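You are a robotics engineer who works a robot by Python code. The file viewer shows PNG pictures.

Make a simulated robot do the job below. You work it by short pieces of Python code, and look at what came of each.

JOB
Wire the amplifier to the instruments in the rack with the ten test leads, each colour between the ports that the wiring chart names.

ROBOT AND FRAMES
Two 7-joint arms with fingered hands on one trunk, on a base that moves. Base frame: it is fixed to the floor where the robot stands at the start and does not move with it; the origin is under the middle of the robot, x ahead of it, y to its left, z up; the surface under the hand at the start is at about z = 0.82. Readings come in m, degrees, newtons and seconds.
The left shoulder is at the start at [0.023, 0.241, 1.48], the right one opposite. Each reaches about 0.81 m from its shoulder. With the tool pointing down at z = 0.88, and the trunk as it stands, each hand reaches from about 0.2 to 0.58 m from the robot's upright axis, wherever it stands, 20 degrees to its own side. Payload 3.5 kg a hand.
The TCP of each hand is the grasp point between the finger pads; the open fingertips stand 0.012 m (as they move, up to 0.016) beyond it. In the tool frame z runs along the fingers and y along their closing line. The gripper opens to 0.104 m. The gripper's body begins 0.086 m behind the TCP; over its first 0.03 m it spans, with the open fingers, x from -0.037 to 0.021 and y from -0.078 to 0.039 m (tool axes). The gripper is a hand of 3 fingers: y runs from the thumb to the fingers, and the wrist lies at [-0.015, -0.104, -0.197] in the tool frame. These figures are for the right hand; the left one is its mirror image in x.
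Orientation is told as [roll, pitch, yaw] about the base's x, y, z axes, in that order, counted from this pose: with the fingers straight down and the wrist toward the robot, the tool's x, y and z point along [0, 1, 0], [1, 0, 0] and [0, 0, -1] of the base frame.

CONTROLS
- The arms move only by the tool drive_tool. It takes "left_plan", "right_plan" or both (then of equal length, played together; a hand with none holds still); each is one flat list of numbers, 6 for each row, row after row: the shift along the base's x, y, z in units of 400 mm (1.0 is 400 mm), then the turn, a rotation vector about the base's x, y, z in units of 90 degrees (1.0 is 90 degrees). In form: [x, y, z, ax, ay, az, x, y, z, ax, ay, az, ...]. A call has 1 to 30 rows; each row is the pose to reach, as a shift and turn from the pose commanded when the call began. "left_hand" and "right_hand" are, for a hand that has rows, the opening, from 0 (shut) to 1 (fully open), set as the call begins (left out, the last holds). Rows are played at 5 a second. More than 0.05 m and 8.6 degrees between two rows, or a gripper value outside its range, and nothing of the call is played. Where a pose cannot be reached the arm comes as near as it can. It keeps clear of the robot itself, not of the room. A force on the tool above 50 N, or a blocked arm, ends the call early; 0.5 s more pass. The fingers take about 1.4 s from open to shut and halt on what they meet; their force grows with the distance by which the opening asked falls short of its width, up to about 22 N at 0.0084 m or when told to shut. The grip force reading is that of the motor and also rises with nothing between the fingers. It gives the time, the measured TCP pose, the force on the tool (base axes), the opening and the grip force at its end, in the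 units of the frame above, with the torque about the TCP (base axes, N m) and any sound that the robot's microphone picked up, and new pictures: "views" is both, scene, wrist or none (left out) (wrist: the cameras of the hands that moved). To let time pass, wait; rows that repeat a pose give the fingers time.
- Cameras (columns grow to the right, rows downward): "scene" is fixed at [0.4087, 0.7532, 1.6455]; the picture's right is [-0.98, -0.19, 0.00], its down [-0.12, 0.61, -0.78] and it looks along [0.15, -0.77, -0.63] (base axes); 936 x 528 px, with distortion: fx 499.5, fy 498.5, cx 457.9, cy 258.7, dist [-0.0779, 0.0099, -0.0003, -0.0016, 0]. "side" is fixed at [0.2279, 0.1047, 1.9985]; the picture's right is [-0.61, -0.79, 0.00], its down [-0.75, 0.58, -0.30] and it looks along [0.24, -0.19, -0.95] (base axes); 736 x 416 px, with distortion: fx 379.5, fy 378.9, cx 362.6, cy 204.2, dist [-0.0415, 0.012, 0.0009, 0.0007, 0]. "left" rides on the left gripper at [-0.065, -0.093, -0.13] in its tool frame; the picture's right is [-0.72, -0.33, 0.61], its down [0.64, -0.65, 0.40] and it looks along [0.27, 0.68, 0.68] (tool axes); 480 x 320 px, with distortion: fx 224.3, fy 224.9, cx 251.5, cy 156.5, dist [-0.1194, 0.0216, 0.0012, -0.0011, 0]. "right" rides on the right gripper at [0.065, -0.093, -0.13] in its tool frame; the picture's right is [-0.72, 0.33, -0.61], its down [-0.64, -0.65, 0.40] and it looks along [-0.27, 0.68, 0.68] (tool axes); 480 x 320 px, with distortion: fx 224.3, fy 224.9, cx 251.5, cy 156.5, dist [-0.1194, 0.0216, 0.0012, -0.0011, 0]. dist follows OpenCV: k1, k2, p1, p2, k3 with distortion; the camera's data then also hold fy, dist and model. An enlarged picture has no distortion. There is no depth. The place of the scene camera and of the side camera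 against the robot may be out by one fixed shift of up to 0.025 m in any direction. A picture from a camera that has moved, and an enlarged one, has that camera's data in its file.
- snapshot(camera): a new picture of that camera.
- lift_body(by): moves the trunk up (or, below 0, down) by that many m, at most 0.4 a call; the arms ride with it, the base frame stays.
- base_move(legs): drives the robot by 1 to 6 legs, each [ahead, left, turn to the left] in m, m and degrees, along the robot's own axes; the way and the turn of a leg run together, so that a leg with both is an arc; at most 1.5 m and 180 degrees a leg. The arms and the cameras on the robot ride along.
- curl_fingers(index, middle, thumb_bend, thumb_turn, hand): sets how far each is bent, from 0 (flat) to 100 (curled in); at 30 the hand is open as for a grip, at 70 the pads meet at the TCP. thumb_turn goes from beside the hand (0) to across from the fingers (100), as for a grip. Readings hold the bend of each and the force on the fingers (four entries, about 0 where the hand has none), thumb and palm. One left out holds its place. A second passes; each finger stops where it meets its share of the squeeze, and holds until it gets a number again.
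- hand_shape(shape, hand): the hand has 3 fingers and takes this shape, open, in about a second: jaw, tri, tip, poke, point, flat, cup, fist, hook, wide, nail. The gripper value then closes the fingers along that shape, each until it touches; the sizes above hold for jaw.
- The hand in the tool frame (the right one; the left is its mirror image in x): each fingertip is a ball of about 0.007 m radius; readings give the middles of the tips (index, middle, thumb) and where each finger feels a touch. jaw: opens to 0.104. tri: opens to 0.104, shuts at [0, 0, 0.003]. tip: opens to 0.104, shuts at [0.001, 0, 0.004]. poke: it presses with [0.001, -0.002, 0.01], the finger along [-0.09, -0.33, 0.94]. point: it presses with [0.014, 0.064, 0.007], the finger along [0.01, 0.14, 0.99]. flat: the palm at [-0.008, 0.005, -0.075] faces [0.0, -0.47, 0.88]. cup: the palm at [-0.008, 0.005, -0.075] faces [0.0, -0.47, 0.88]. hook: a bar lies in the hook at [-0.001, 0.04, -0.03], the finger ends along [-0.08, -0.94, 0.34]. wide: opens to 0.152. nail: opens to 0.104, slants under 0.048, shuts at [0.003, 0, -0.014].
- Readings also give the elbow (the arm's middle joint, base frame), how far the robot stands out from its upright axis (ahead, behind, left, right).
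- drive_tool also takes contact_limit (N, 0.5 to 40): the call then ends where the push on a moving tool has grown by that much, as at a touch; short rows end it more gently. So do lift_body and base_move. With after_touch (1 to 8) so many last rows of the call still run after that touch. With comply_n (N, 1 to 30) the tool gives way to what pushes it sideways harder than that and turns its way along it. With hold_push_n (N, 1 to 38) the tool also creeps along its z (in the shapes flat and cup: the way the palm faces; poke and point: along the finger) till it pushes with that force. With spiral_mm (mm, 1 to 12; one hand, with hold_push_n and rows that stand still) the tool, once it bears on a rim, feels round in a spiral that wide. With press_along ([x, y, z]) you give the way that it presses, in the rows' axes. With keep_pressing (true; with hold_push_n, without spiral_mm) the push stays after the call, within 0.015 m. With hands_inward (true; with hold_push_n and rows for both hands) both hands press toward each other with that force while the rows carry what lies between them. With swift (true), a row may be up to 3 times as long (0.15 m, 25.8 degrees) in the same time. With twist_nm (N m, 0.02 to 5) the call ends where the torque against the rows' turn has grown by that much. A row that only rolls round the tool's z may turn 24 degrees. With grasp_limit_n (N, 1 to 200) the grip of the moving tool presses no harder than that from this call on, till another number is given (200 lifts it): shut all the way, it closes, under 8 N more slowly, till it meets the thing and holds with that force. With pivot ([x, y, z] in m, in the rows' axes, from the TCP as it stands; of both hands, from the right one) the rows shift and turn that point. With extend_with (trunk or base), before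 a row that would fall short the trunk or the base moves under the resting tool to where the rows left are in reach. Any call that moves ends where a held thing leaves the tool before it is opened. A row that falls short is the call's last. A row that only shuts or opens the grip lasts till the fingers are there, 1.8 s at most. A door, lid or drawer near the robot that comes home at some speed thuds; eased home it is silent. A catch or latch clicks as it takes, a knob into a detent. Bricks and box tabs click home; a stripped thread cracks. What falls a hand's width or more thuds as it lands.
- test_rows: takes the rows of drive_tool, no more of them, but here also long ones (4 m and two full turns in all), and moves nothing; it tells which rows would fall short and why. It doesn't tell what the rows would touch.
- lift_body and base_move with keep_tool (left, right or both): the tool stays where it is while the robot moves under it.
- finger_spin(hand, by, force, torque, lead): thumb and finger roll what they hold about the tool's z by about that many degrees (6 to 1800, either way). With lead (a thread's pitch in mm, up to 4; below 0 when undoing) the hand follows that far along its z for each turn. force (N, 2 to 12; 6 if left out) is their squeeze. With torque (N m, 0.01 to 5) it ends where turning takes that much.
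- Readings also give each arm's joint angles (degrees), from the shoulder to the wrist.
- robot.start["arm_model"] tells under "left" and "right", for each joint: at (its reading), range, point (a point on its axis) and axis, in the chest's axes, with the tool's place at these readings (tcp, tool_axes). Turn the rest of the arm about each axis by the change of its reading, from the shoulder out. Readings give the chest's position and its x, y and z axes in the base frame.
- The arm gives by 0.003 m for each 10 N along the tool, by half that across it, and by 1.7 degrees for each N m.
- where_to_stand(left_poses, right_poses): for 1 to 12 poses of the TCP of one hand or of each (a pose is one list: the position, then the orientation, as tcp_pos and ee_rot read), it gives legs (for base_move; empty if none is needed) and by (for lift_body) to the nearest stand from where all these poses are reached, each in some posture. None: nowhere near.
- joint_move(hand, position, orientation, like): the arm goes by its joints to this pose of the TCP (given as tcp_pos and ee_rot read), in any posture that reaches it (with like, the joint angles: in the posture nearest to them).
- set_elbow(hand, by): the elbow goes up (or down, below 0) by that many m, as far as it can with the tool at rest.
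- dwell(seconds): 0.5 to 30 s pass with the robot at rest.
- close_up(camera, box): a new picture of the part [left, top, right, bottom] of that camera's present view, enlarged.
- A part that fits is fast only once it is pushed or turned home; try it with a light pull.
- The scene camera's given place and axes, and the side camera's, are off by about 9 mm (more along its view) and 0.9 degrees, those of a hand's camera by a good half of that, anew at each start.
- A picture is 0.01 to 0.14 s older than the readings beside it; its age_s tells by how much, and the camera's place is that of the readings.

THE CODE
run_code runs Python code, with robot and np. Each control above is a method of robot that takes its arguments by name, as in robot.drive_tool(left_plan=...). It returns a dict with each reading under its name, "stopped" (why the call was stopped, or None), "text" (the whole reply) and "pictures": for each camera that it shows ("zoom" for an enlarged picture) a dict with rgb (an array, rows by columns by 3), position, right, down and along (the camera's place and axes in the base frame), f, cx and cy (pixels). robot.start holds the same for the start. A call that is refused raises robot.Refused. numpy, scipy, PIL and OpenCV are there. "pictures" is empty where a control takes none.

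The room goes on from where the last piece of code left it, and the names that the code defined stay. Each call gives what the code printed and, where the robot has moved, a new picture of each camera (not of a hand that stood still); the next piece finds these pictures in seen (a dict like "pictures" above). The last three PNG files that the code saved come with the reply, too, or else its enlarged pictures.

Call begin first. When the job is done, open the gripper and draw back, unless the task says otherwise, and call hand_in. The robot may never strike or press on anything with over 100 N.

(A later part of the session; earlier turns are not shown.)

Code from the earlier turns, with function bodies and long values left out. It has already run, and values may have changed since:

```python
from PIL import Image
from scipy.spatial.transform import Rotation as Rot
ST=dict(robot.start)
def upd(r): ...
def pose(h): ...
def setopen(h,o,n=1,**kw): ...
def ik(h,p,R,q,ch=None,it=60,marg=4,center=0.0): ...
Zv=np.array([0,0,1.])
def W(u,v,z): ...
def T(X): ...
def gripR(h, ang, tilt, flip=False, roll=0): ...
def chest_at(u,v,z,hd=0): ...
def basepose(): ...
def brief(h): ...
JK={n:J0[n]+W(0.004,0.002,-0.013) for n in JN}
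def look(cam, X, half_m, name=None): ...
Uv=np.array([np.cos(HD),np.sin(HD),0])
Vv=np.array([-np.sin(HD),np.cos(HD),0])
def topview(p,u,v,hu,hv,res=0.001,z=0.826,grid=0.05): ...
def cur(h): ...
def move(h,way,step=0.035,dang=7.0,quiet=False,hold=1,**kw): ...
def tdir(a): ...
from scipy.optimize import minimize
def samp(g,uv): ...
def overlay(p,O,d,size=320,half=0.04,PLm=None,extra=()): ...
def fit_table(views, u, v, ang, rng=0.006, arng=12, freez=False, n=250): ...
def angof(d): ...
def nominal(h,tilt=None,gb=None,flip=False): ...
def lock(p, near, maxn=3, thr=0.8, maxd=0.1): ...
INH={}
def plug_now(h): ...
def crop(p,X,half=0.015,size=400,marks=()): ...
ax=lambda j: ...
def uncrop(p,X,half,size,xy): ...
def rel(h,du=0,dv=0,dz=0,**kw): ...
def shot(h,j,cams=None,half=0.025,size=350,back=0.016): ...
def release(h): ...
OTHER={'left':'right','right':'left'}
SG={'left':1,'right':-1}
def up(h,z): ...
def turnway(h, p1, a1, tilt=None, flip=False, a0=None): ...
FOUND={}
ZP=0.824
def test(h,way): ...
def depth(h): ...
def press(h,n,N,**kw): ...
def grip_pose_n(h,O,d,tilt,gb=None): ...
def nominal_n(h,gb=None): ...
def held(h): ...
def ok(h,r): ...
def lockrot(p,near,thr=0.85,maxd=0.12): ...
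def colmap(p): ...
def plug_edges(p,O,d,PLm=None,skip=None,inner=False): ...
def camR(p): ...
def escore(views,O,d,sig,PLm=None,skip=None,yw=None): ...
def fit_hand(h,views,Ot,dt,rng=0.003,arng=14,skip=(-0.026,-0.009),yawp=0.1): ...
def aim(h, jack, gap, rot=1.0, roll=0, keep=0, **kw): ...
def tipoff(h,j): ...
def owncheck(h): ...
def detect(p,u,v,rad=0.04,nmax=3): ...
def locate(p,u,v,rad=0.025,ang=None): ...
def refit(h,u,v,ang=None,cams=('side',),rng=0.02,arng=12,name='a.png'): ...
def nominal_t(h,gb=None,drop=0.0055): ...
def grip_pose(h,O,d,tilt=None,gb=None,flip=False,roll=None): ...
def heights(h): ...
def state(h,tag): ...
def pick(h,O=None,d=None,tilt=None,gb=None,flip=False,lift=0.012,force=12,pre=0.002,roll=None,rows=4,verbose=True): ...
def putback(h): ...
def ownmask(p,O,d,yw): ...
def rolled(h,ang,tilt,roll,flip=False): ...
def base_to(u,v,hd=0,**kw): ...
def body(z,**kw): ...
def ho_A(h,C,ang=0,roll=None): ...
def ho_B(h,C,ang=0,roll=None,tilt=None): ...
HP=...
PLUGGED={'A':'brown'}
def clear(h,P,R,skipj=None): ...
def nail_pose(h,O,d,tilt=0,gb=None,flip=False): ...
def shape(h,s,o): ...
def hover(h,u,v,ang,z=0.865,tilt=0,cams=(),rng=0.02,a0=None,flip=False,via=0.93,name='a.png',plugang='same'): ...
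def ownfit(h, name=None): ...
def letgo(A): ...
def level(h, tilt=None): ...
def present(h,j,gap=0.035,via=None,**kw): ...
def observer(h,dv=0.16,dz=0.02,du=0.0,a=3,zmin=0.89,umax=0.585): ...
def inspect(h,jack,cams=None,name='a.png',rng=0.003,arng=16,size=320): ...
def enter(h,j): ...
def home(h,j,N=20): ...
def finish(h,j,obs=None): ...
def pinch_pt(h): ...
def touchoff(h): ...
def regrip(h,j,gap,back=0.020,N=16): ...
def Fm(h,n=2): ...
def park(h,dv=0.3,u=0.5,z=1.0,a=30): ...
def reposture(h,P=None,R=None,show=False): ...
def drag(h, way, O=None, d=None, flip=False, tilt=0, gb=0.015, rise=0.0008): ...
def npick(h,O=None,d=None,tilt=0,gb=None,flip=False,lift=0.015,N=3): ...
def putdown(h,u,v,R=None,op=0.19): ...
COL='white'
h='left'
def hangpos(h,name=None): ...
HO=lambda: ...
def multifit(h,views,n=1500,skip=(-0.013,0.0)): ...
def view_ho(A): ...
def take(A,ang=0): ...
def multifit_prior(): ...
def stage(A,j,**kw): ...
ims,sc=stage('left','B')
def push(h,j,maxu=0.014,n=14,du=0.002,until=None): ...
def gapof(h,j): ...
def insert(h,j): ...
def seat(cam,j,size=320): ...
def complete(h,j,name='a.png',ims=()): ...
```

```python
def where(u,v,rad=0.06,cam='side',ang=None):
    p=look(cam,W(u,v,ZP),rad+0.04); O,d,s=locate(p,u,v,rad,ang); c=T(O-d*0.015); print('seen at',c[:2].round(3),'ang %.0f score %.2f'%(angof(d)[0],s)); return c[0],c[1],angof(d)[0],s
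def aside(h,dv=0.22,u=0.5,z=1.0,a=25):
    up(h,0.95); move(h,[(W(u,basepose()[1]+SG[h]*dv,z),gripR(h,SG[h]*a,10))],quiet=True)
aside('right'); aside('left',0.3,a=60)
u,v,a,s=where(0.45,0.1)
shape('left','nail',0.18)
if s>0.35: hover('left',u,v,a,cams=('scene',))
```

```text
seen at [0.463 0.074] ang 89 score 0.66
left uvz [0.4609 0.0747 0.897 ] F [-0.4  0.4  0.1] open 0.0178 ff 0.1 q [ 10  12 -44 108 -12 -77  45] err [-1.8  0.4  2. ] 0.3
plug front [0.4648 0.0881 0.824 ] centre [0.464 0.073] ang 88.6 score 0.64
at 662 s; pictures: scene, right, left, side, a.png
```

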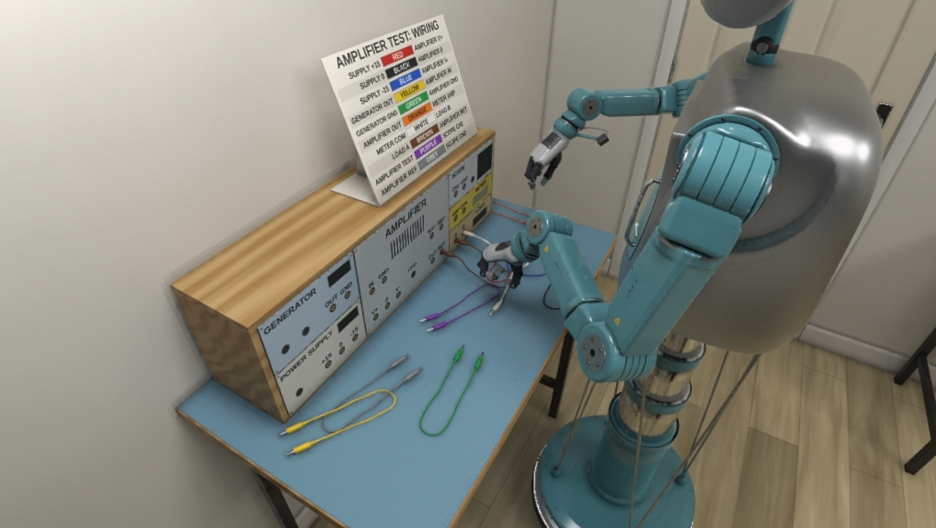

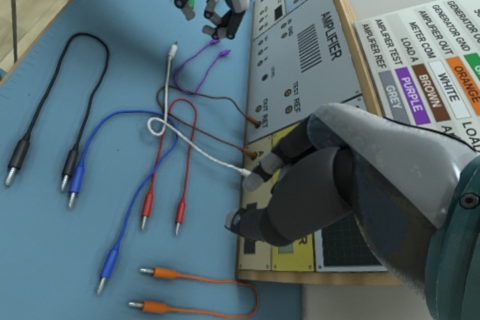

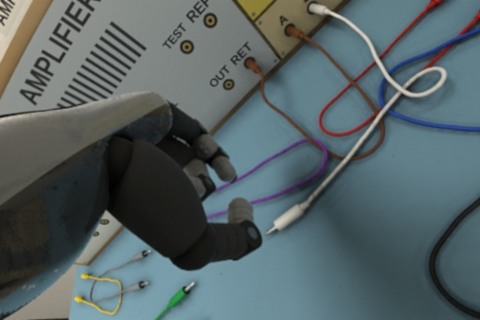

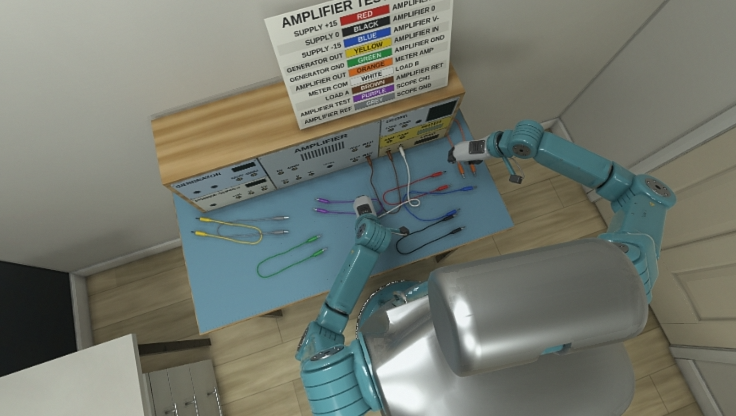

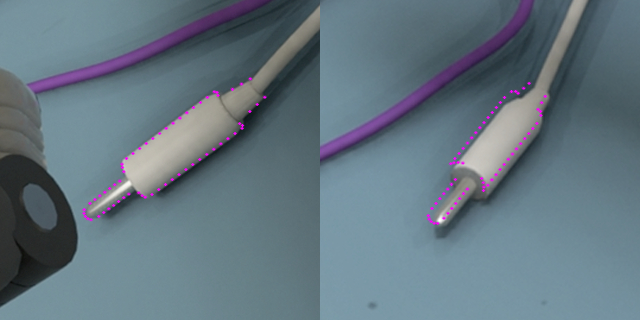

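```python
def multifit(h,views,n=1500,skip=(-0.013,0.0)):
    P,R=pose(h); O,d=INH[h]; t=np.array(ST[h+'_fingertips']); m=(t[0]+t[2])/2; gb=(O-m)@d
    d0=np.array([np.sign(d[0]),0,0]); e1=np.array([0,1.,0]); e2=np.array([0,0,-1.])
    def od(x):
        dd=d0+e2*np.tan(np.radians(x[3]*2))+e1*np.tan(np.radians(x[4]*2)); dd/=np.linalg.norm(dd); return m+(e2*x[1]+e1*x[2])*1e-3+dd*(gb+x[0]*1e-3),dd
    def cost(x,sig): O,dd=od(x); return -escore(views,P+R@O,R@dd,sig,skip=skip)+1e-3*(0.2*x[0]**2+0.4*(x[1]+3.5)**2+1.5*x[2]**2+0.3*x[4]**2)
    rs=np.random.RandomState(1); c=list(rs.randn(n,5)*[2.2,1.6,0.7,5.5,1.8]+[0,-3.5,0,3,0]); c=sorted(c,key=lambda x:cost(x,0.001))[:5]; best=None
    for x in c:
        for sig in(0.0008,0.0004):
            s=minimize(cost,x,args=(sig,),method='Nelder-Mead',options=dict(initial_simplex=np.vstack([x,x+np.eye(5)*sig*1e3]),xatol=0.05,fatol=5e-4,maxfev=200)); x=s.x
        if best is None or s.fun<best.fun: best=s
    INH[h]=od(best.x); x=best.x; sc=[round(float(escore([p],*plug_now(h),0.0004,skip=skip)),2) for p in views]
    print('held: pinch %.1f behind front, height %.1f, side %.1f, pitch %.0f yaw %.0f'%(gb*1e3+x[0],x[1],x[2],x[3]*2,x[4]*2),sc); return sc
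def handover(A,j,via=(),C=None,**kw):
    ok(A,move(A,list(via)+[ho_A(A,HO() if C is None else C)],step=0.018,dang=5,hold=2,quiet=True))
    ims,sc=view_ho(A); Image.fromarray(np.hstack(ims)).save('a.png')
    if sorted(sc)[1]<0.28: raise SystemExit('poor fit')
    take(A); im2,sc=stage(A,j,**kw); ims=[i[40:280,40:280] for i in ims+im2]; Image.fromarray(np.hstack(ims)).save('a.png')
    return sc
if npick('left'):
    sc=handover('left','COM',via=[(W(0.47,0.07,0.9),None),(W(0.49,0.03,0.95),gripR('left',45,0))])
```

```text
picked z 0.8256 Fz -0.2 tips above table [20.3 21.6] depth 0.0 open 0.0046 ff 22.0 18.8 19.4 touch [-0.0025, 0.0041, -0.011] [-0.0023, -0.0052, -0.0121]
held: pinch 7.9 behind front, height -3.6, side 1.0, pitch 10 yaw 1 [0.26, 0.39, 0.24]
Traceback (most recent call last):
  File "code79", line 22, in <module>
    sc=handover('left','COM',via=[(W(0.47,0.07,0.9),None),(W(0.49,0.03,0.95),gripR('left',45,0))])
  File "code79", line 18, in handover
    if sorted(sc)[1]<0.28: raise SystemExit('poor fit')
                           ^^^^^^^^^^^^^^^^^^^^^^^^^^^^
SystemExit: poor fit
at 680 s; pictures: scene, right, left, side, a.png
```

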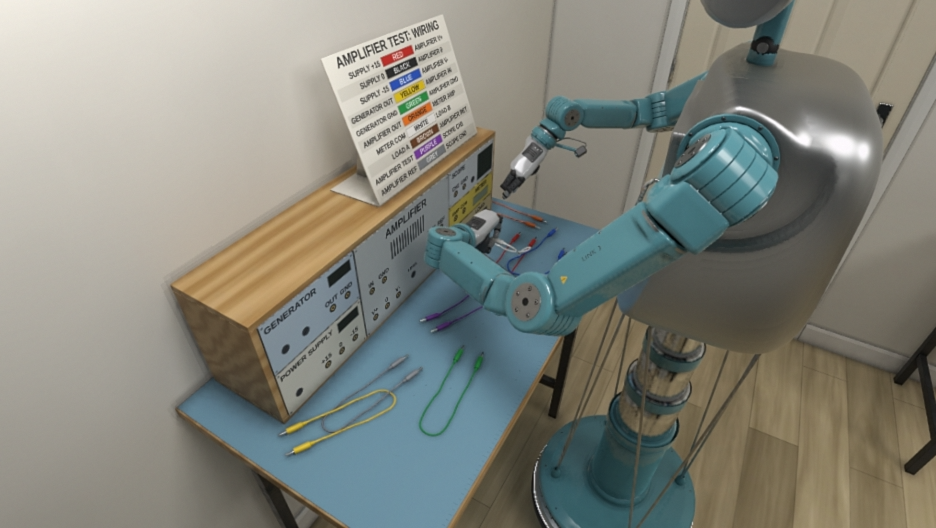

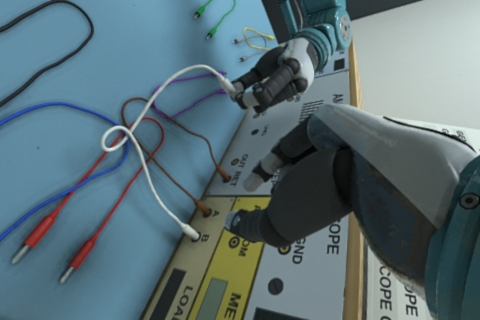

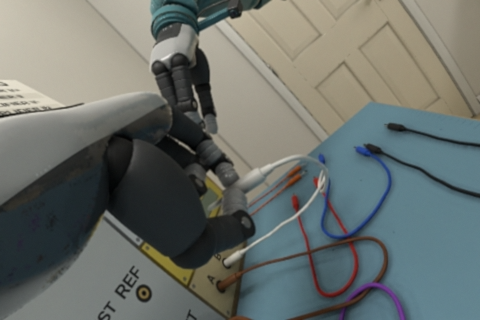

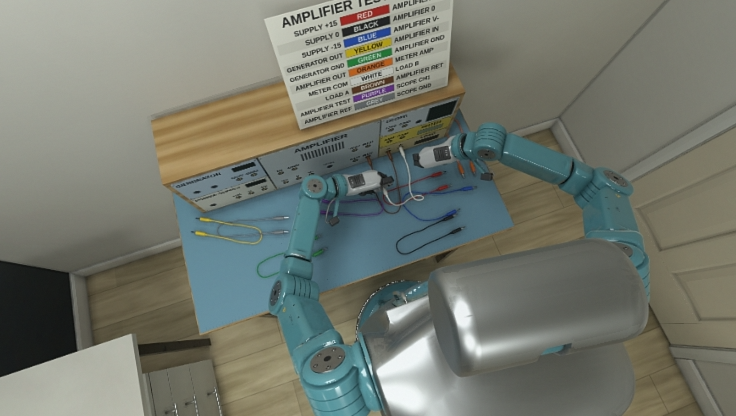

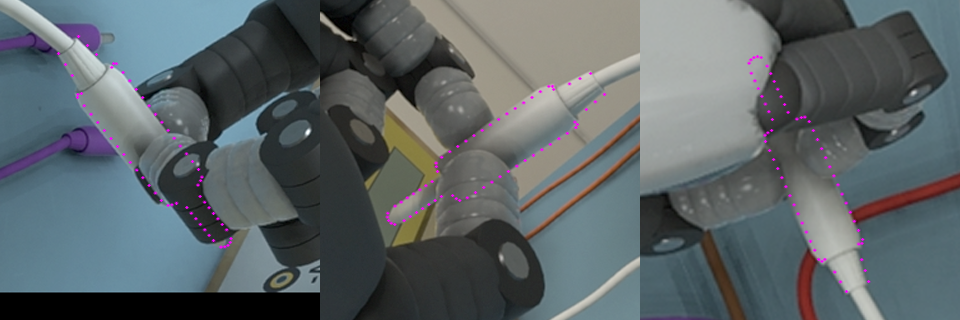

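```python
def handover(A,j,via=(),C=None,**kw):
    ok(A,move(A,list(via)+[ho_A(A,HO() if C is None else C)],step=0.018,dang=5,hold=2,quiet=True))
    ims,sc=view_ho(A); Image.fromarray(np.hstack(ims)).save('a.png')
    if sorted(sc)[1]<0.22 or max(sc)<0.33: raise SystemExit('poor fit')
    return rest(A,j,ims,**kw)
def rest(A,j,ims=(),**kw):
    take(A); im2,sc=stage(A,j,**kw); ims=[i[30:290,30:290] for i in list(ims)+im2]; Image.fromarray(np.hstack(ims)).save('a.png')
    if min(sc)>0.33: return complete(OTHER[A],j,'b.png')
    print('check the fit')
rest('left','COM')
```

```text
B off [-1.   1.4  0.6] None 0.1
B shut open 0.005 ff 17.0 touch [0.0025, 0.0044, 0.0044] [0.0002, -0.0053, 0.0029]
B alone open 0.0046 ff 16.8 [0.0023, 0.0047, 0.0044] [0.0019, -0.0053, 0.0037]
tilt 35 clear at home (21, 'midPIP', 'rack')
right uvz [ 0.5816 -0.1124  0.9268] F [-0.4 -0.4 -1.2] open 0.0046 ff 16.9 q [ 39  38 -62  91  58 -33 -60] err [ 1.4 -0.5 -0.5] 0.2
fit [np.float64(0.35), np.float64(0.45)] dx [-1.  -0.7 -3.2 -0.6  0.8 -0. ] yaw/pitch [-1.1  1.5] tip-port [-34.7  -1.6  -2.4]
before port [-1.9 -0.7 -1.9]
entered [ 5.9  0.7 -0. ] F [-1.8  0.2  0. ]
  push (u/F/Fz) -31/2/0 -30/4/0 -28/5/0 until open 0.0053 touch -0.1
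heard snap
  push (u/F/Fz) -26/8/-0 -25/8/0 -23/8/-0 snap open 0.0048 touch -0.7
gap COM left 0.0 mm score 0.23
at 717 s; pictures: scene, right, left, side, a.png, b.png
```

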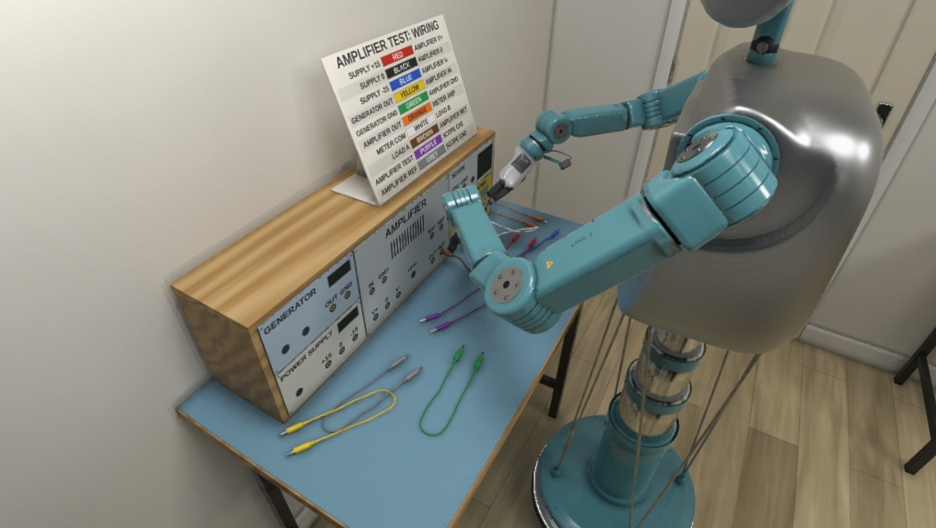

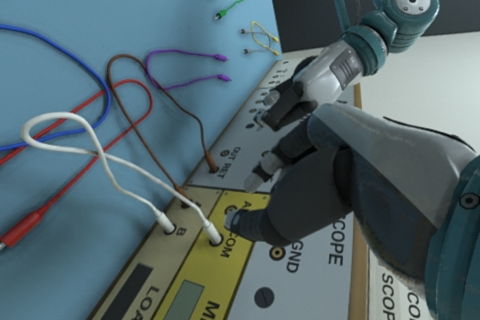

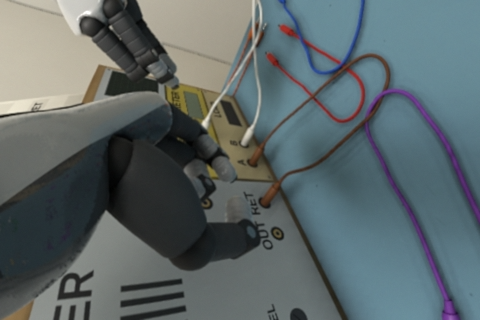

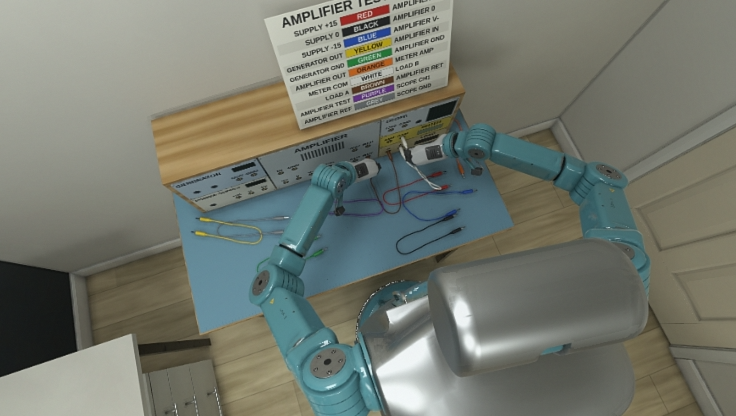

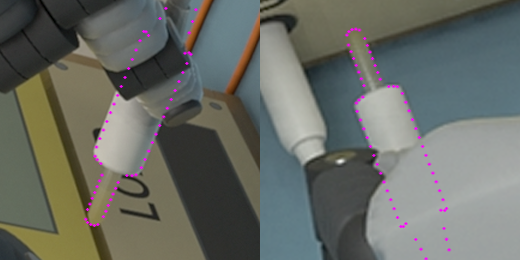

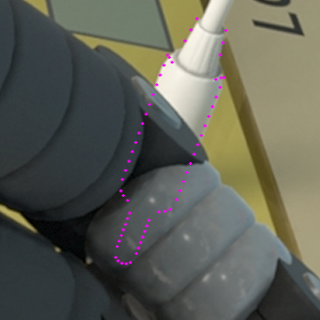

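```python
COL='orange'; h='right'
aside('left',0.33,u=0.48,a=50)
move(h,[(W(0.55,-0.13,1.02),None),(W(0.52,-0.3,1.02),gripR(h,-3,0))],quiet=True); shape(h,'nail',0.17)
s=hover(h,0.545,-0.32,-3,plugang=177,cams=('side',),rng=0.025)
c=T(FOUND[h][0])
if s>0.4 and abs(c[1]+0.32)<0.012 and npick(h,gb=0.014,flip=True):
    ok(h,move(h,[(W(0.5,-0.315,0.9),None),(W(0.46,-0.31,1.05),None)],step=0.015,quiet=True))
    body(1.58); ok(h,move(h,[(W(0.42,-0.3,1.3),None)],step=0.012)); upd(robot.dwell(seconds=1.5))
```

```text
right uvz [ 0.5456 -0.3211  0.8949] F [-0.  -0.8  0.6] open 0.017 ff 0.0 q [ 47  43 -56  52 104 -70 -96] err [ 0.6 -1.1 -0.1] 0.5
plug front [ 0.5114 -0.3174  0.824 ] centre [ 0.526 -0.319] ang 172.4 score 0.70
picked z 0.8268 Fz -0.5 tips above table [21.  23.4] depth 5.3 open 0.0067 ff 5.4 2.9 2.9 touch [0.0024, 0.0042, -0.0114] [0.0029, -0.0056, -0.0134]
chest [0.074 0.001 1.578] None
right uvz [ 0.4196 -0.3001  1.3005] F [ 0.5 -0.5 -0.9] open 0.0029 ff 22.1 q [ 22  73 -27 112 104 -70 -57] err [-0.4 -0.1  0.5] 0.0
at 748 s; pictures: scene, right, left, side, a.png
```

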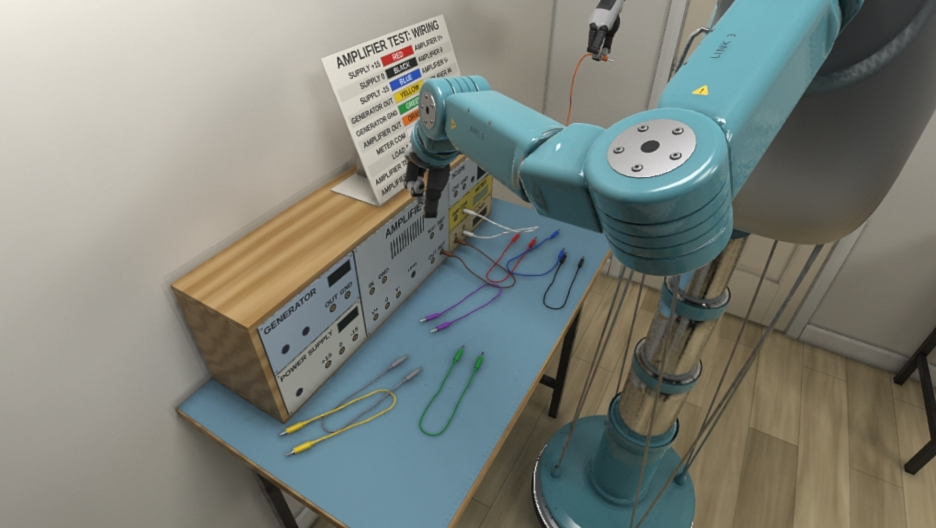

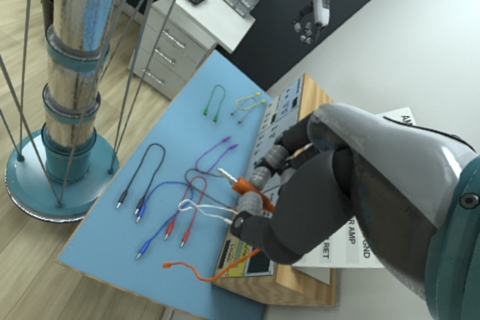

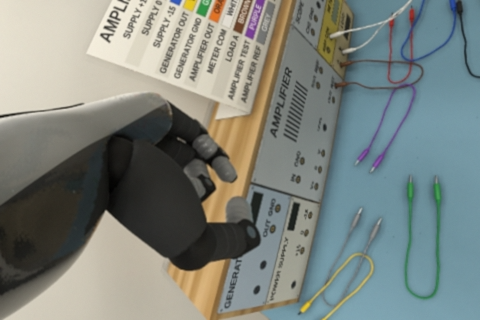

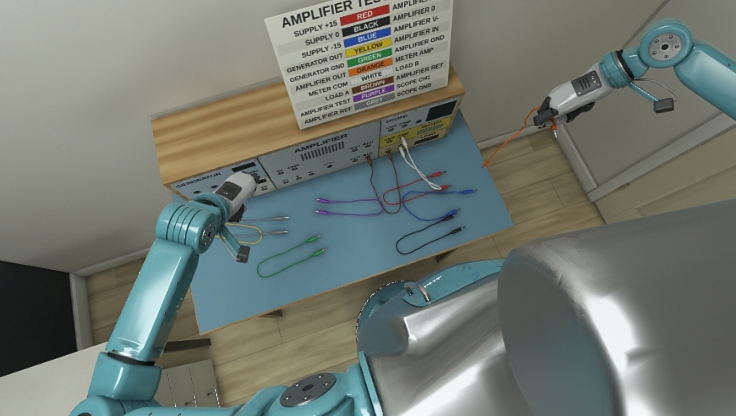

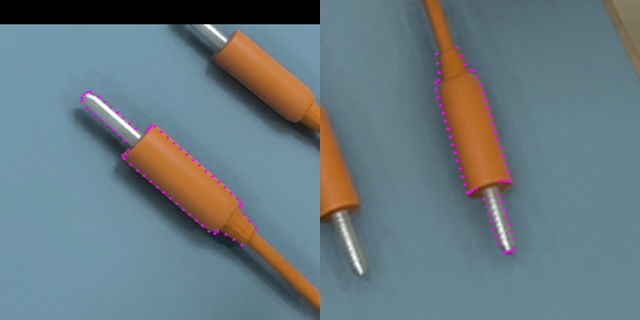

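```python
ok(h,move(h,[(W(0.385,-0.2,1.3),gripR(h,-50,0)),(W(0.385,-0.05,1.3),gripR(h,-90,0))],step=0.012,dang=4,quiet=True))
base_to(0.03,0.28,0); print(brief(h))
ok(h,move(h,[(W(0.37,0.26,1.29),None)],step=0.012,quiet=True)); upd(robot.dwell(seconds=2))
ok(h,move(h,[(W(0.37,0.26,1.235),None),(W(0.37,0.20,1.19),None),(W(0.38,0.13,1.13),None)],step=0.012,quiet=True))
body(1.46,keep_tool='right')
ok(h,move(h,[(W(0.40,0.06,1.04),None),(W(0.43,0.06,0.96),None)],step=0.012,quiet=True))
body(1.36,keep_tool='right')
ok(h,move(h,[(W(0.445,0.1,0.89),None)],step=0.012,quiet=True))
putdown(h,0.447,0.135)
move(h,[(W(0.45,0.0,1.0),gripR(h,-40,10))],quiet=True)
base_to(0.08,0.06,0)
Image.fromarray(topview(look('side',W(0.45,0.08,ZP),0.17),0.48,0.06,0.19,0.25,0.0008)).save('a.png')
```

```text
SHORT int 4 at its end (1 is at the shoulder); short by 0.01 m and 3.0 degrees)
right joints allow a turn about the tool's z of: [0.0, -230.0]
trunk travel left (down, up): [-0.674, 0.08]
robot x, y, heading: [0.0717, -0.0228, -18.4]
stands out: [0.459, 0.24, 0.586, 0.582]
chest position: [0.0695, -0.0238, 1.5783]
chest axes: [[0.9489, -0.3157, -0.0015], [0.3157, 0.9489, 0.0001], [0.0014, -0.0005, 1.0]]
base [0.024 0.281 0.735] None
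right uvz [0.3414 0.078  1.2993] F [ 0.3 -0.2 -0.3] open 0.0033 ff 21.9 q [ 17  66 -31 144  52 -67  24]
chest [0.033 0.28  1.459] None
chest [0.042 0.279 1.362] None
down [11.  13.4]
base [0.078 0.06  0.735] None
at 786 s; pictures: scene, right, left, side, a.png
```

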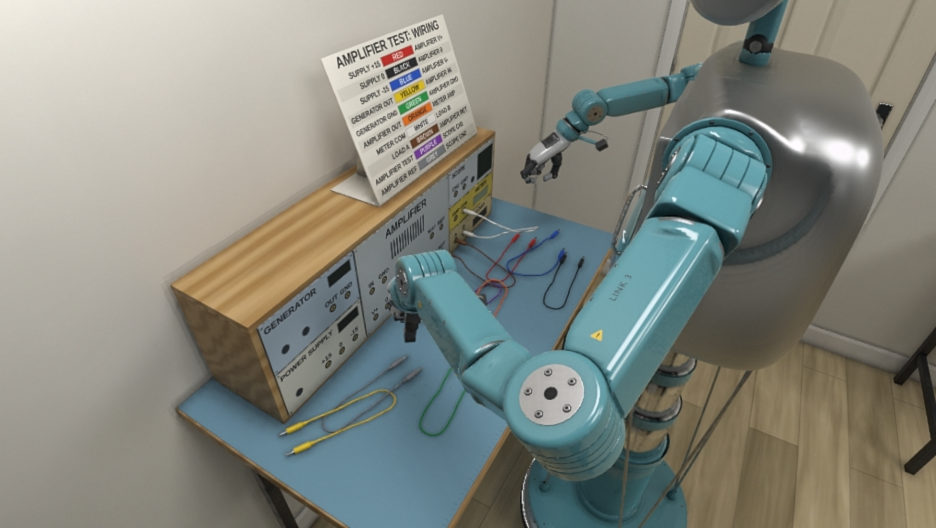

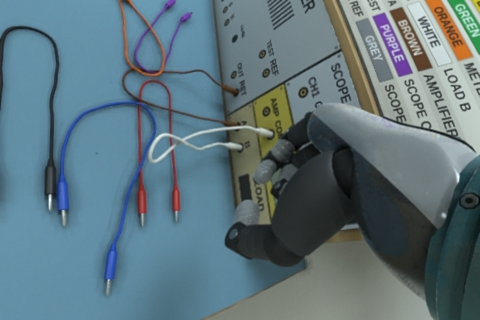

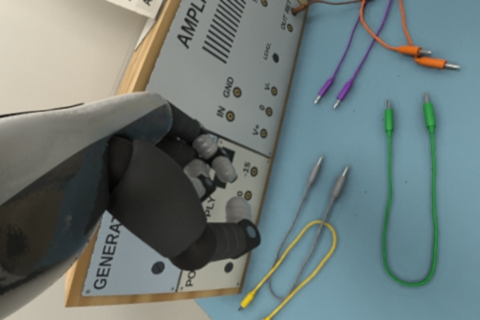

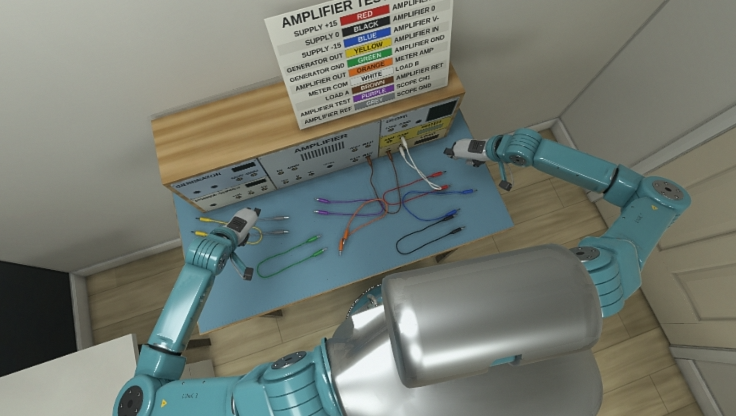

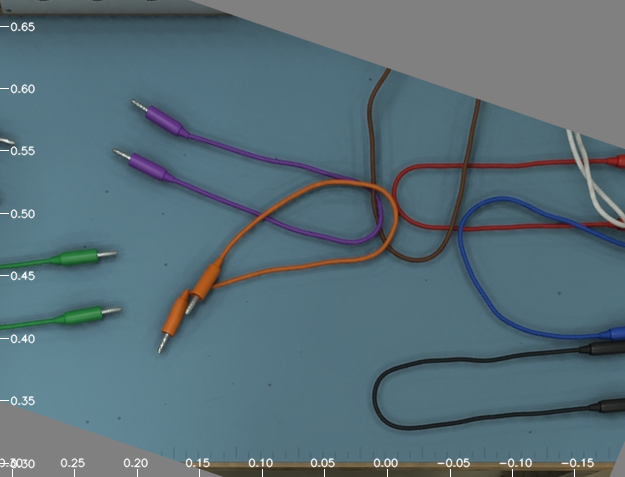

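```python
h='right'; shape(h,'tip',0.17)
s=hover(h,0.448,0.143,-32,plugang=148,cams=('scene',),rng=0.01)
O,d=FOUND[h]
if s>0.35 and np.linalg.norm(T(O-d*0.015)[:2]-[0.448,0.143])<0.008:
    drag(h,[(0.44,0.12,150),(0.395,0.075,150)],flip=True,gb=0.021,rise=0.006)
    move(h,[(W(0.45,-0.15,1.0),gripR(h,-40,10))],quiet=True)
    Image.fromarray(topview(look('side',W(0.45,0.1,ZP),0.15),0.45,0.1,0.15,0.18,0.0007)).save('b.png')
```

```text
right uvz [0.4485 0.1448 0.8951] F [0.2 0.5 0.1] open 0.0178 ff 0.0 q [ 31   8 -67  89  24 -56   9] err [0.5 1.8 0.1] 0.4
plug front [0.4364 0.1526 0.824 ] centre [0.448 0.143] ang 142.2 score 0.69
clear (60, 'thumbbase', 'table')
shut z 0.8323 Fz 1.6 tips above table [ 9.3 10.1] depth 0.9 open 0.0058 ff 11.6 11.2 10.7 touch [0.0007, 0.0057, 0.0044] [0.0007, -0.0054, 0.0028]
dragged z 0.8377 Fz 0.4 tips above table [14.1 15.5] depth 0.0 open 0.0058 ff 11.3 11.1 11.1 touch [0.0006, 0.0048, 0.0046] [0.0011, -0.0048, 0.0032]
at 806 s; pictures: scene, right, side, a.png, b.png
```

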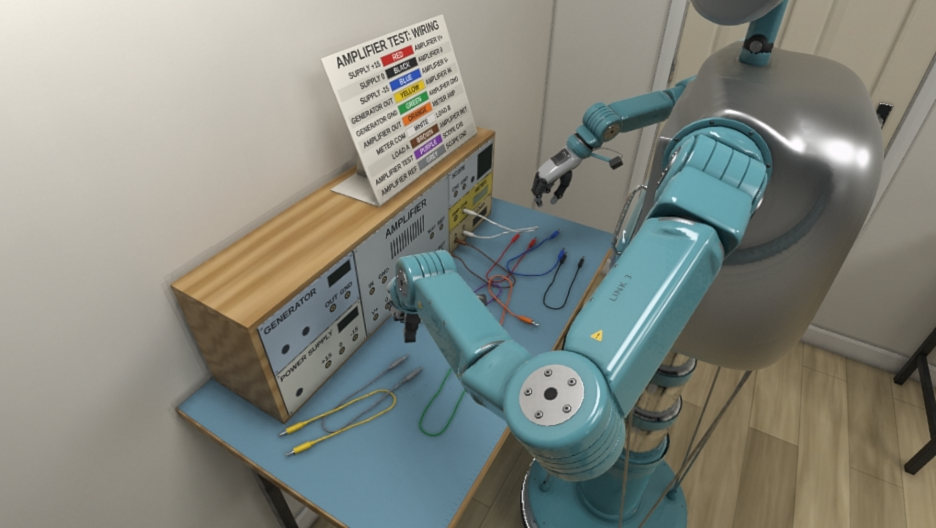

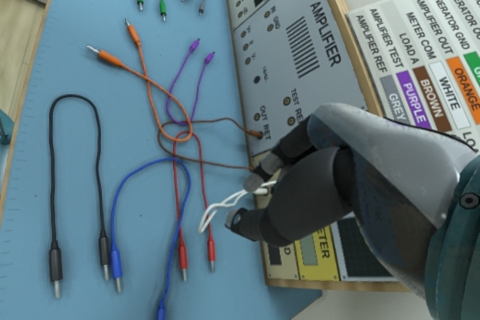

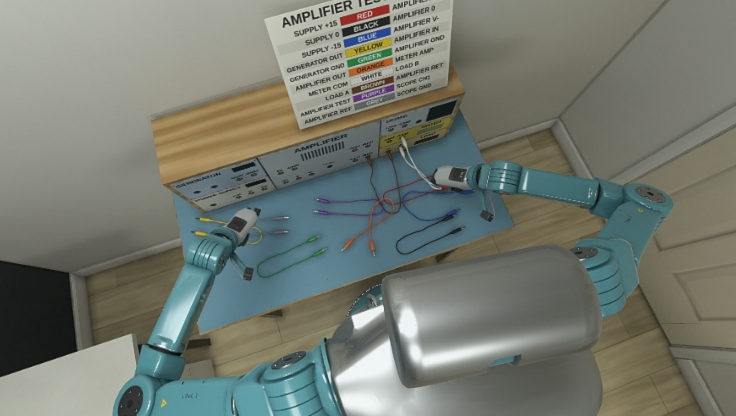

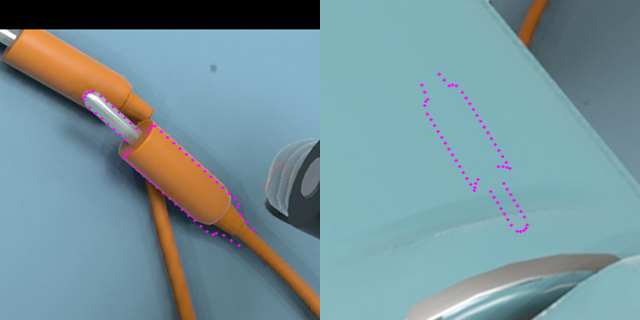

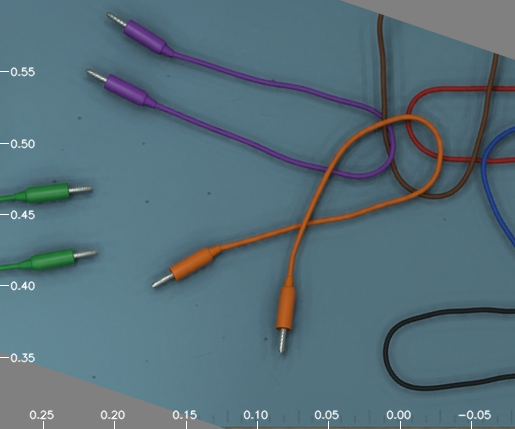

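```python
def reachable(h,P,a,bu,bv,hd=0,zc=1.36,a0=None):
    ch=chest_at(bu+0.012,bv,zc,hd); a0=SG[h]*60 if a0 is None else a0
    q,e,_=ik(h,P+Zv*0.08,gripR(h,a0+hd,0),[10,25,-15,115,10,-75,10],ch,center=0.3); worst=e
    for b in list(np.linspace(a0+hd,a,7)):
        q,e,_=ik(h,P+Zv*0.08,gripR(h,b,0),q,ch,center=0.3,it=40); worst=max(worst,e)
    q,e,pts=ik(h,P,gripR(h,a,0),q,ch,center=0.3,it=40); return round(max(worst,e),3),q.round().astype(int).tolist(),T(pts[3]).round(2).tolist()
for bu,bv,hd in((0.03,-0.17,0),(0.03,-0.08,0),(0.08,-0.1,0),(0.03,-0.1,25),(0.05,-0.18,25)):
    print(bu,bv,hd,reachable('left',W(0.376,0.08,0.813),175,bu,bv,hd))
```

```text
0.03 -0.17 0 (0.0, [-1, -4, -13, 86, -41, -92, 99], [0.08, 0.04, 1.06])
0.03 -0.08 0 (0.0, [3, -10, -23, 77, -43, -97, 109], [0.1, 0.1, 1.07])
0.08 -0.1 0 (0.0, [-8, -9, -22, 89, -46, -96, 106], [0.1, 0.08, 1.06])
0.03 -0.1 25 (0.0, [20, -17, -47, 52, -31, -90, 112], [0.11, 0.08, 1.1])
0.05 -0.18 25 (0.0, [14, -7, -37, 67, -34, -88, 101], [0.09, 0.04, 1.08])
at 806 s; pictures: none, as the robot has not moved
```

```python
h='left'
move(h,[(W(0.46,0.36,1.0),gripR(h,90,0))],quiet=True); move('right',[(W(0.46,-0.2,1.03),None)],quiet=True)
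base_to(0.04,-0.19,0); shape(h,'nail',0.18)
s=hover(h,0.385,0.079,175,a0=90,cams=('side',))
```

```text
base [ 0.043 -0.193  0.635] None
left uvz [0.3847 0.0775 0.8947] F [-0.6  0.4 -0.2] open 0.0191 ff 0.1 q [   1    6  -20  105  -32 -109   95] err [-0.3 -1.5 -0.3] 0.3
plug front [0.3698 0.0847 0.824 ] centre [0.385 0.082] ang 169.7 score 0.61
at 814 s; pictures: scene, right, left, side, a.png
```

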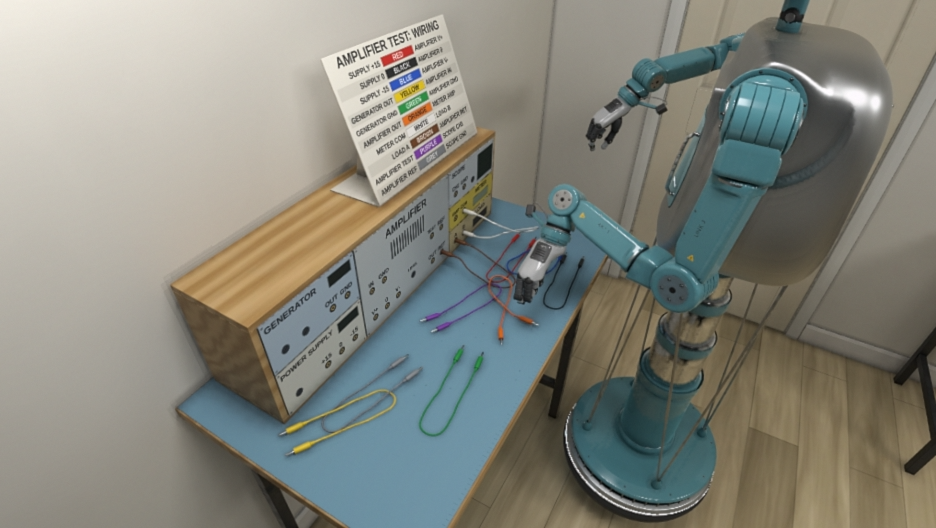

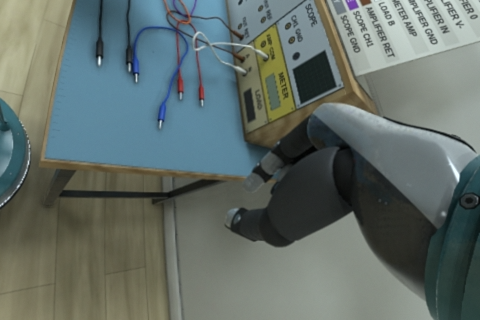

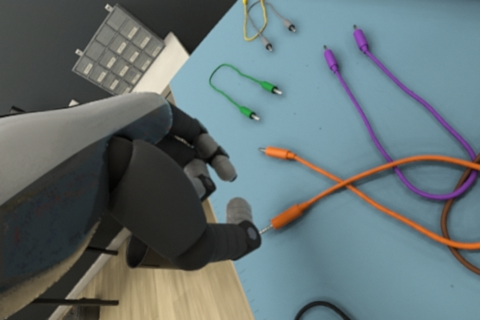

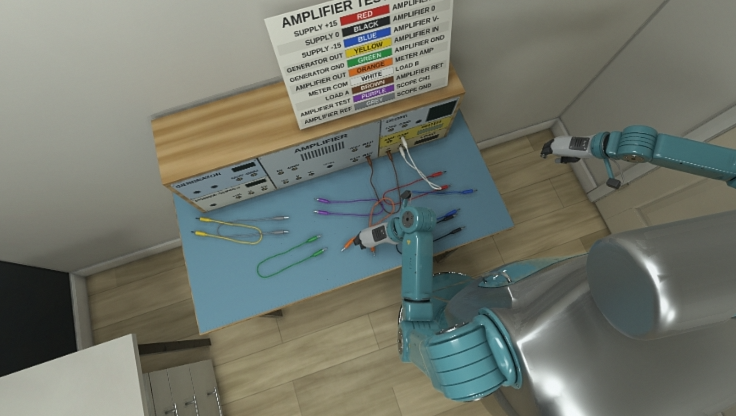

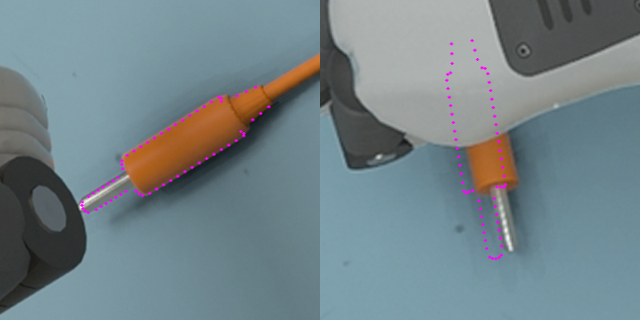

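```python
def fit2(h,cams=('side',)):
    O,d=FOUND[h]; vs=[look(c,O-d*0.01,0.04) for c in (h,)+tuple(cams)]; a0=angof(d)[0]; c0=O-d*0.015
    def od(x): dd=tdir(a0+x[3]*2)*np.cos(np.radians(x[4]*2))+Zv*np.sin(np.radians(x[4]*2)); return c0+W(*x[:3])*1e-3+dd*0.015,dd
    f=lambda x,s:-escore(vs,*od(x),s)+0.001*(x[2]**2+0.3*x[4]**2)
    rs=np.random.RandomState(0); c=sorted([np.zeros(5)]+list(rs.randn(500,5)*[1.5,1.5,1.2,2,2]),key=lambda x:f(x,0.0008))[:3]
    s=min([minimize(f,x,args=(0.0004,),method='Nelder-Mead',options=dict(initial_simplex=np.vstack([x,x+np.eye(5)*0.5]),xatol=0.05,fatol=5e-4)) for x in c],key=lambda s:s.fun)
    O,d=od(s.x); FOUND[h]=(O,d); print('two views',T(O).round(4),np.round(angof(d),1),round(-s.fun,2)); return [overlay(p,O,d,320,0.04) for p in vs]
Image.fromarray(np.hstack(fit2(h))).save('a.png')
if npick(h):
    ok(h,move(h,[(W(0.39,0.06,0.89),None),(W(0.42,0.03,0.95),gripR(h,130,0)),(W(0.45,0.03,0.97),gripR(h,85,0)),(W(0.48,0.04,0.97),gripR(h,45,0))],step=0.015,dang=5))
    base_to(0.08,0.04,0,keep_tool='left'); print(brief(h))
```

```text
two views [0.37   0.0842 0.8247] [171.8   4.2] 0.4
picked z 0.8274 Fz -0.5 tips above table [22.1 23.9] depth 0.0 open 0.0054 ff 21.5 18.0 18.1 touch [-0.0026, 0.0032, -0.0138] [-0.003, -0.0055, -0.0162]
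left uvz [0.4807 0.0388 0.9691] F [ 0.2  0.4 -1.1] open 0.0049 ff 21.8 q [ 25  49 -39 105  59 -55 -12] err [ 0.7 -1.2 -0.9] 0.2
base [0.082 0.036 0.835] None
left uvz [0.4807 0.0342 0.9689] F [-1.   0.2  0.3] open 0.0049 ff 22.2 q [ 29  17 -54 106  24 -71  14]
at 839 s; pictures: scene, right, left, side, a.png
```

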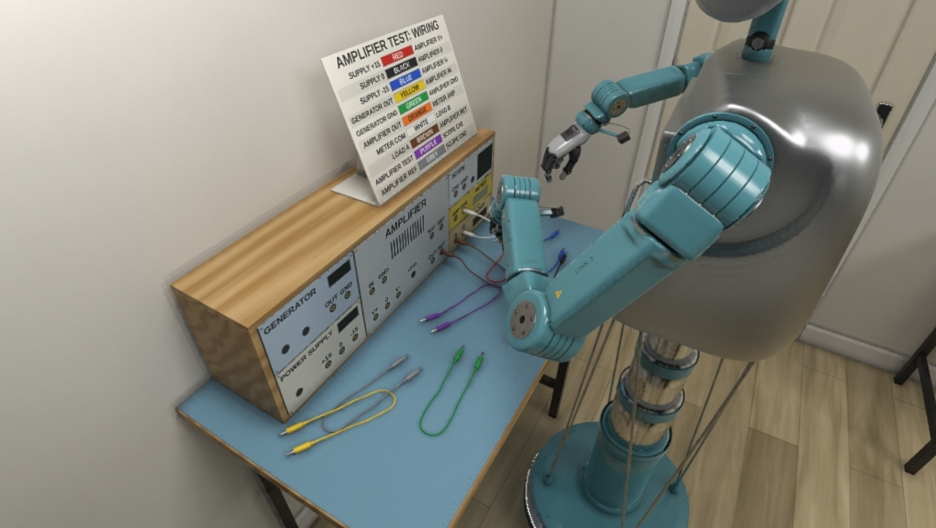

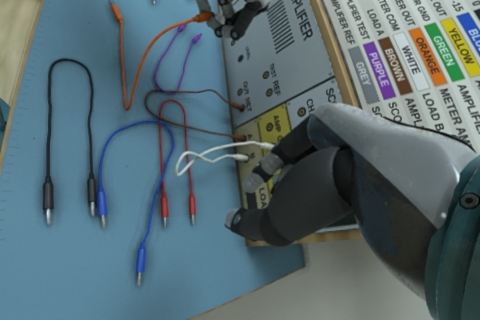

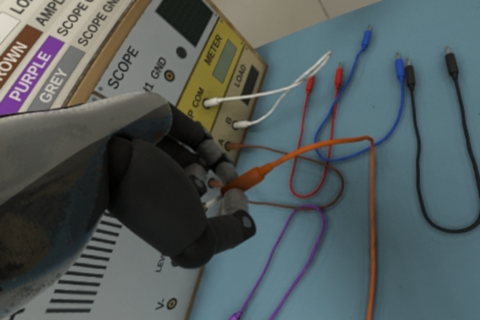

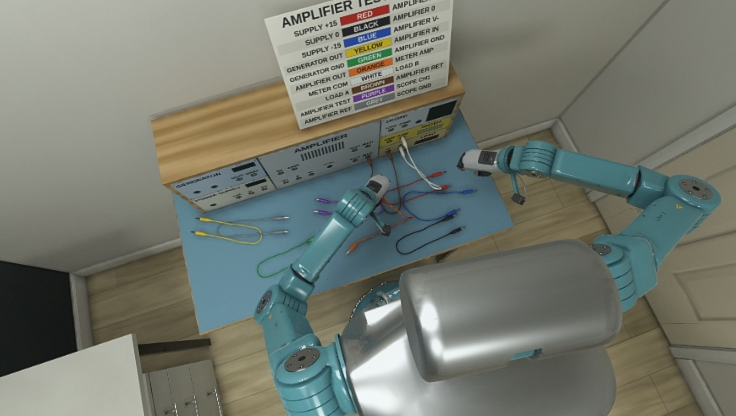

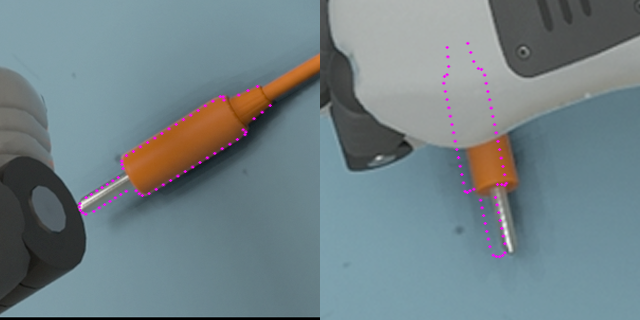

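```python
def take(A,ang=0):
    B=OTHER[A]; Ow,dw=plug_now(A); t=np.array(ST[A+'_fingertips']); gb=(INH[A][0]-(t[0]+t[2])/2)@INH[A][1]; g=min(0.0242,max(0.0215,gb+0.0165))
    PB,RBm=ho_B(B,Ow-dw*g,ang); M=Rot.from_rotvec(np.cross(tdir(ang),dw)).as_matrix(); RBm=M@RBm; PB=Ow-dw*g-RBm@np.array([0,0,0.0033])
    out=Vv*SG[B]; way=[(PB-RBm[:,2]*0.06+out*0.04,RBm),(PB-RBm[:,2]*0.028,None)]; t=test(B,way+[(PB,None)])
    if not t.startswith('every row'): raise SystemExit(t)
    r=move(B,way,quiet=True,hold=2,step=0.025)
    e=PB-RBm[:,2]*0.028-pose(B)[0]
    if np.linalg.norm(e)>0.006: raise SystemExit('B short')
    r=move(B,[(PB+e*0.6,None)],step=0.004,contact_limit=2.5,hold=2,quiet=True)
    e=PB-pose(B)[0]
    if np.linalg.norm(e)>0.001 and not r['stopped']: move(B,[(cur(B)[0]+e*0.7,None)],quiet=True,hold=2,contact_limit=2.5); e=PB-pose(B)[0]
    if np.linalg.norm(e)>0.003: raise SystemExit('B not there %s'%e)
    setopen(B,0.0,n=4,grasp_limit_n=17); tt=ST[B+'_touch']
    P,R=pose(B); INH[B]=(R.T@(Ow-P),R.T@dw); print('B shut open',ST[B+'_opening'],'ff',ST[B+'_finger_force'],'touch z',tt[0] and tt[0][2],tt[2] and tt[2][2])
    if not held(B) or ST[B+'_opening']<0.0045: raise SystemExit('poor take')
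def stage(A,j,**kw):
    B=OTHER[A]; letgo(A)
    if not held(B): raise SystemExit('lost')
    present(B,j,quiet=True,**kw); observer(B); return inspect(B,j,name=None,arng=20,rng=0.004)
HP['thumbIP']=(0,-0.028,-0.018,0.0095)
handover('left','OUT')
```

```text
held: pinch 7.6 behind front, height -1.5, side 0.3, pitch 7 yaw -1 [0.38, 0.47, 0.27]
B shut open 0.0066 ff 16.0 touch z 0.0026 0.0009
tilt 35 clear at home (6, 'thumbIP', 'RET')
STOPPED stopped in row 6 (right hand): the held thing left the tool; the commanded pose is now the measured one
  open 0.0 ff 5.4 [0.5, 0.0, 0.0, 0.0, 0.1, 0.1] tips [[0.0016, 0.0042, 0.0046], [-0.0093, -0.0035, -0.0468], [0.0001, -0.0095, 0.0031]] touch [[-0.0015, 0.0035, -0.0148], None, None]
Traceback (most recent call last):
  File "code80", line 8, in rest
    take(A); im2,sc=stage(A,j,**kw); ims=[i[30:290,30:290] for i in list(ims)+im2]; Image.fromarray(np.hstack(ims)).save('a.png')
                    ~~~~~^^^^^^^^^^
  File "code87", line 20, in stage
    present(B,j,quiet=True,**kw); observer(B); return inspect(B,j,name=None,arng=20,rng=0.004)
    ~~~~~~~^^^^^^^^^^^^^^^^^^^^^
  File "code60", line 14, in present
    ok(h,move(h,way,step=0.025,dang=6,hold=2,**kw))
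    ~~^^^^^^^^^^^^^^^^^^^^^^^^^^^^^^^^^^^^^^^^^^^^^
  File "code42", line 7, in ok
    if r['stopped'] or not held(h): fing(h); raise SystemExit('halt: '+str(r['stopped']))
                                             ^^^^^^^^^^^^^^^^^^^^^^^^^^^^^^^^^^^^^^^^^^^^
SystemExit: halt: stopped in row 6 (right hand): the held thing left the tool; the commanded pose is now the measured one
at 866 s; pictures: scene, right, left, side, a.png
```

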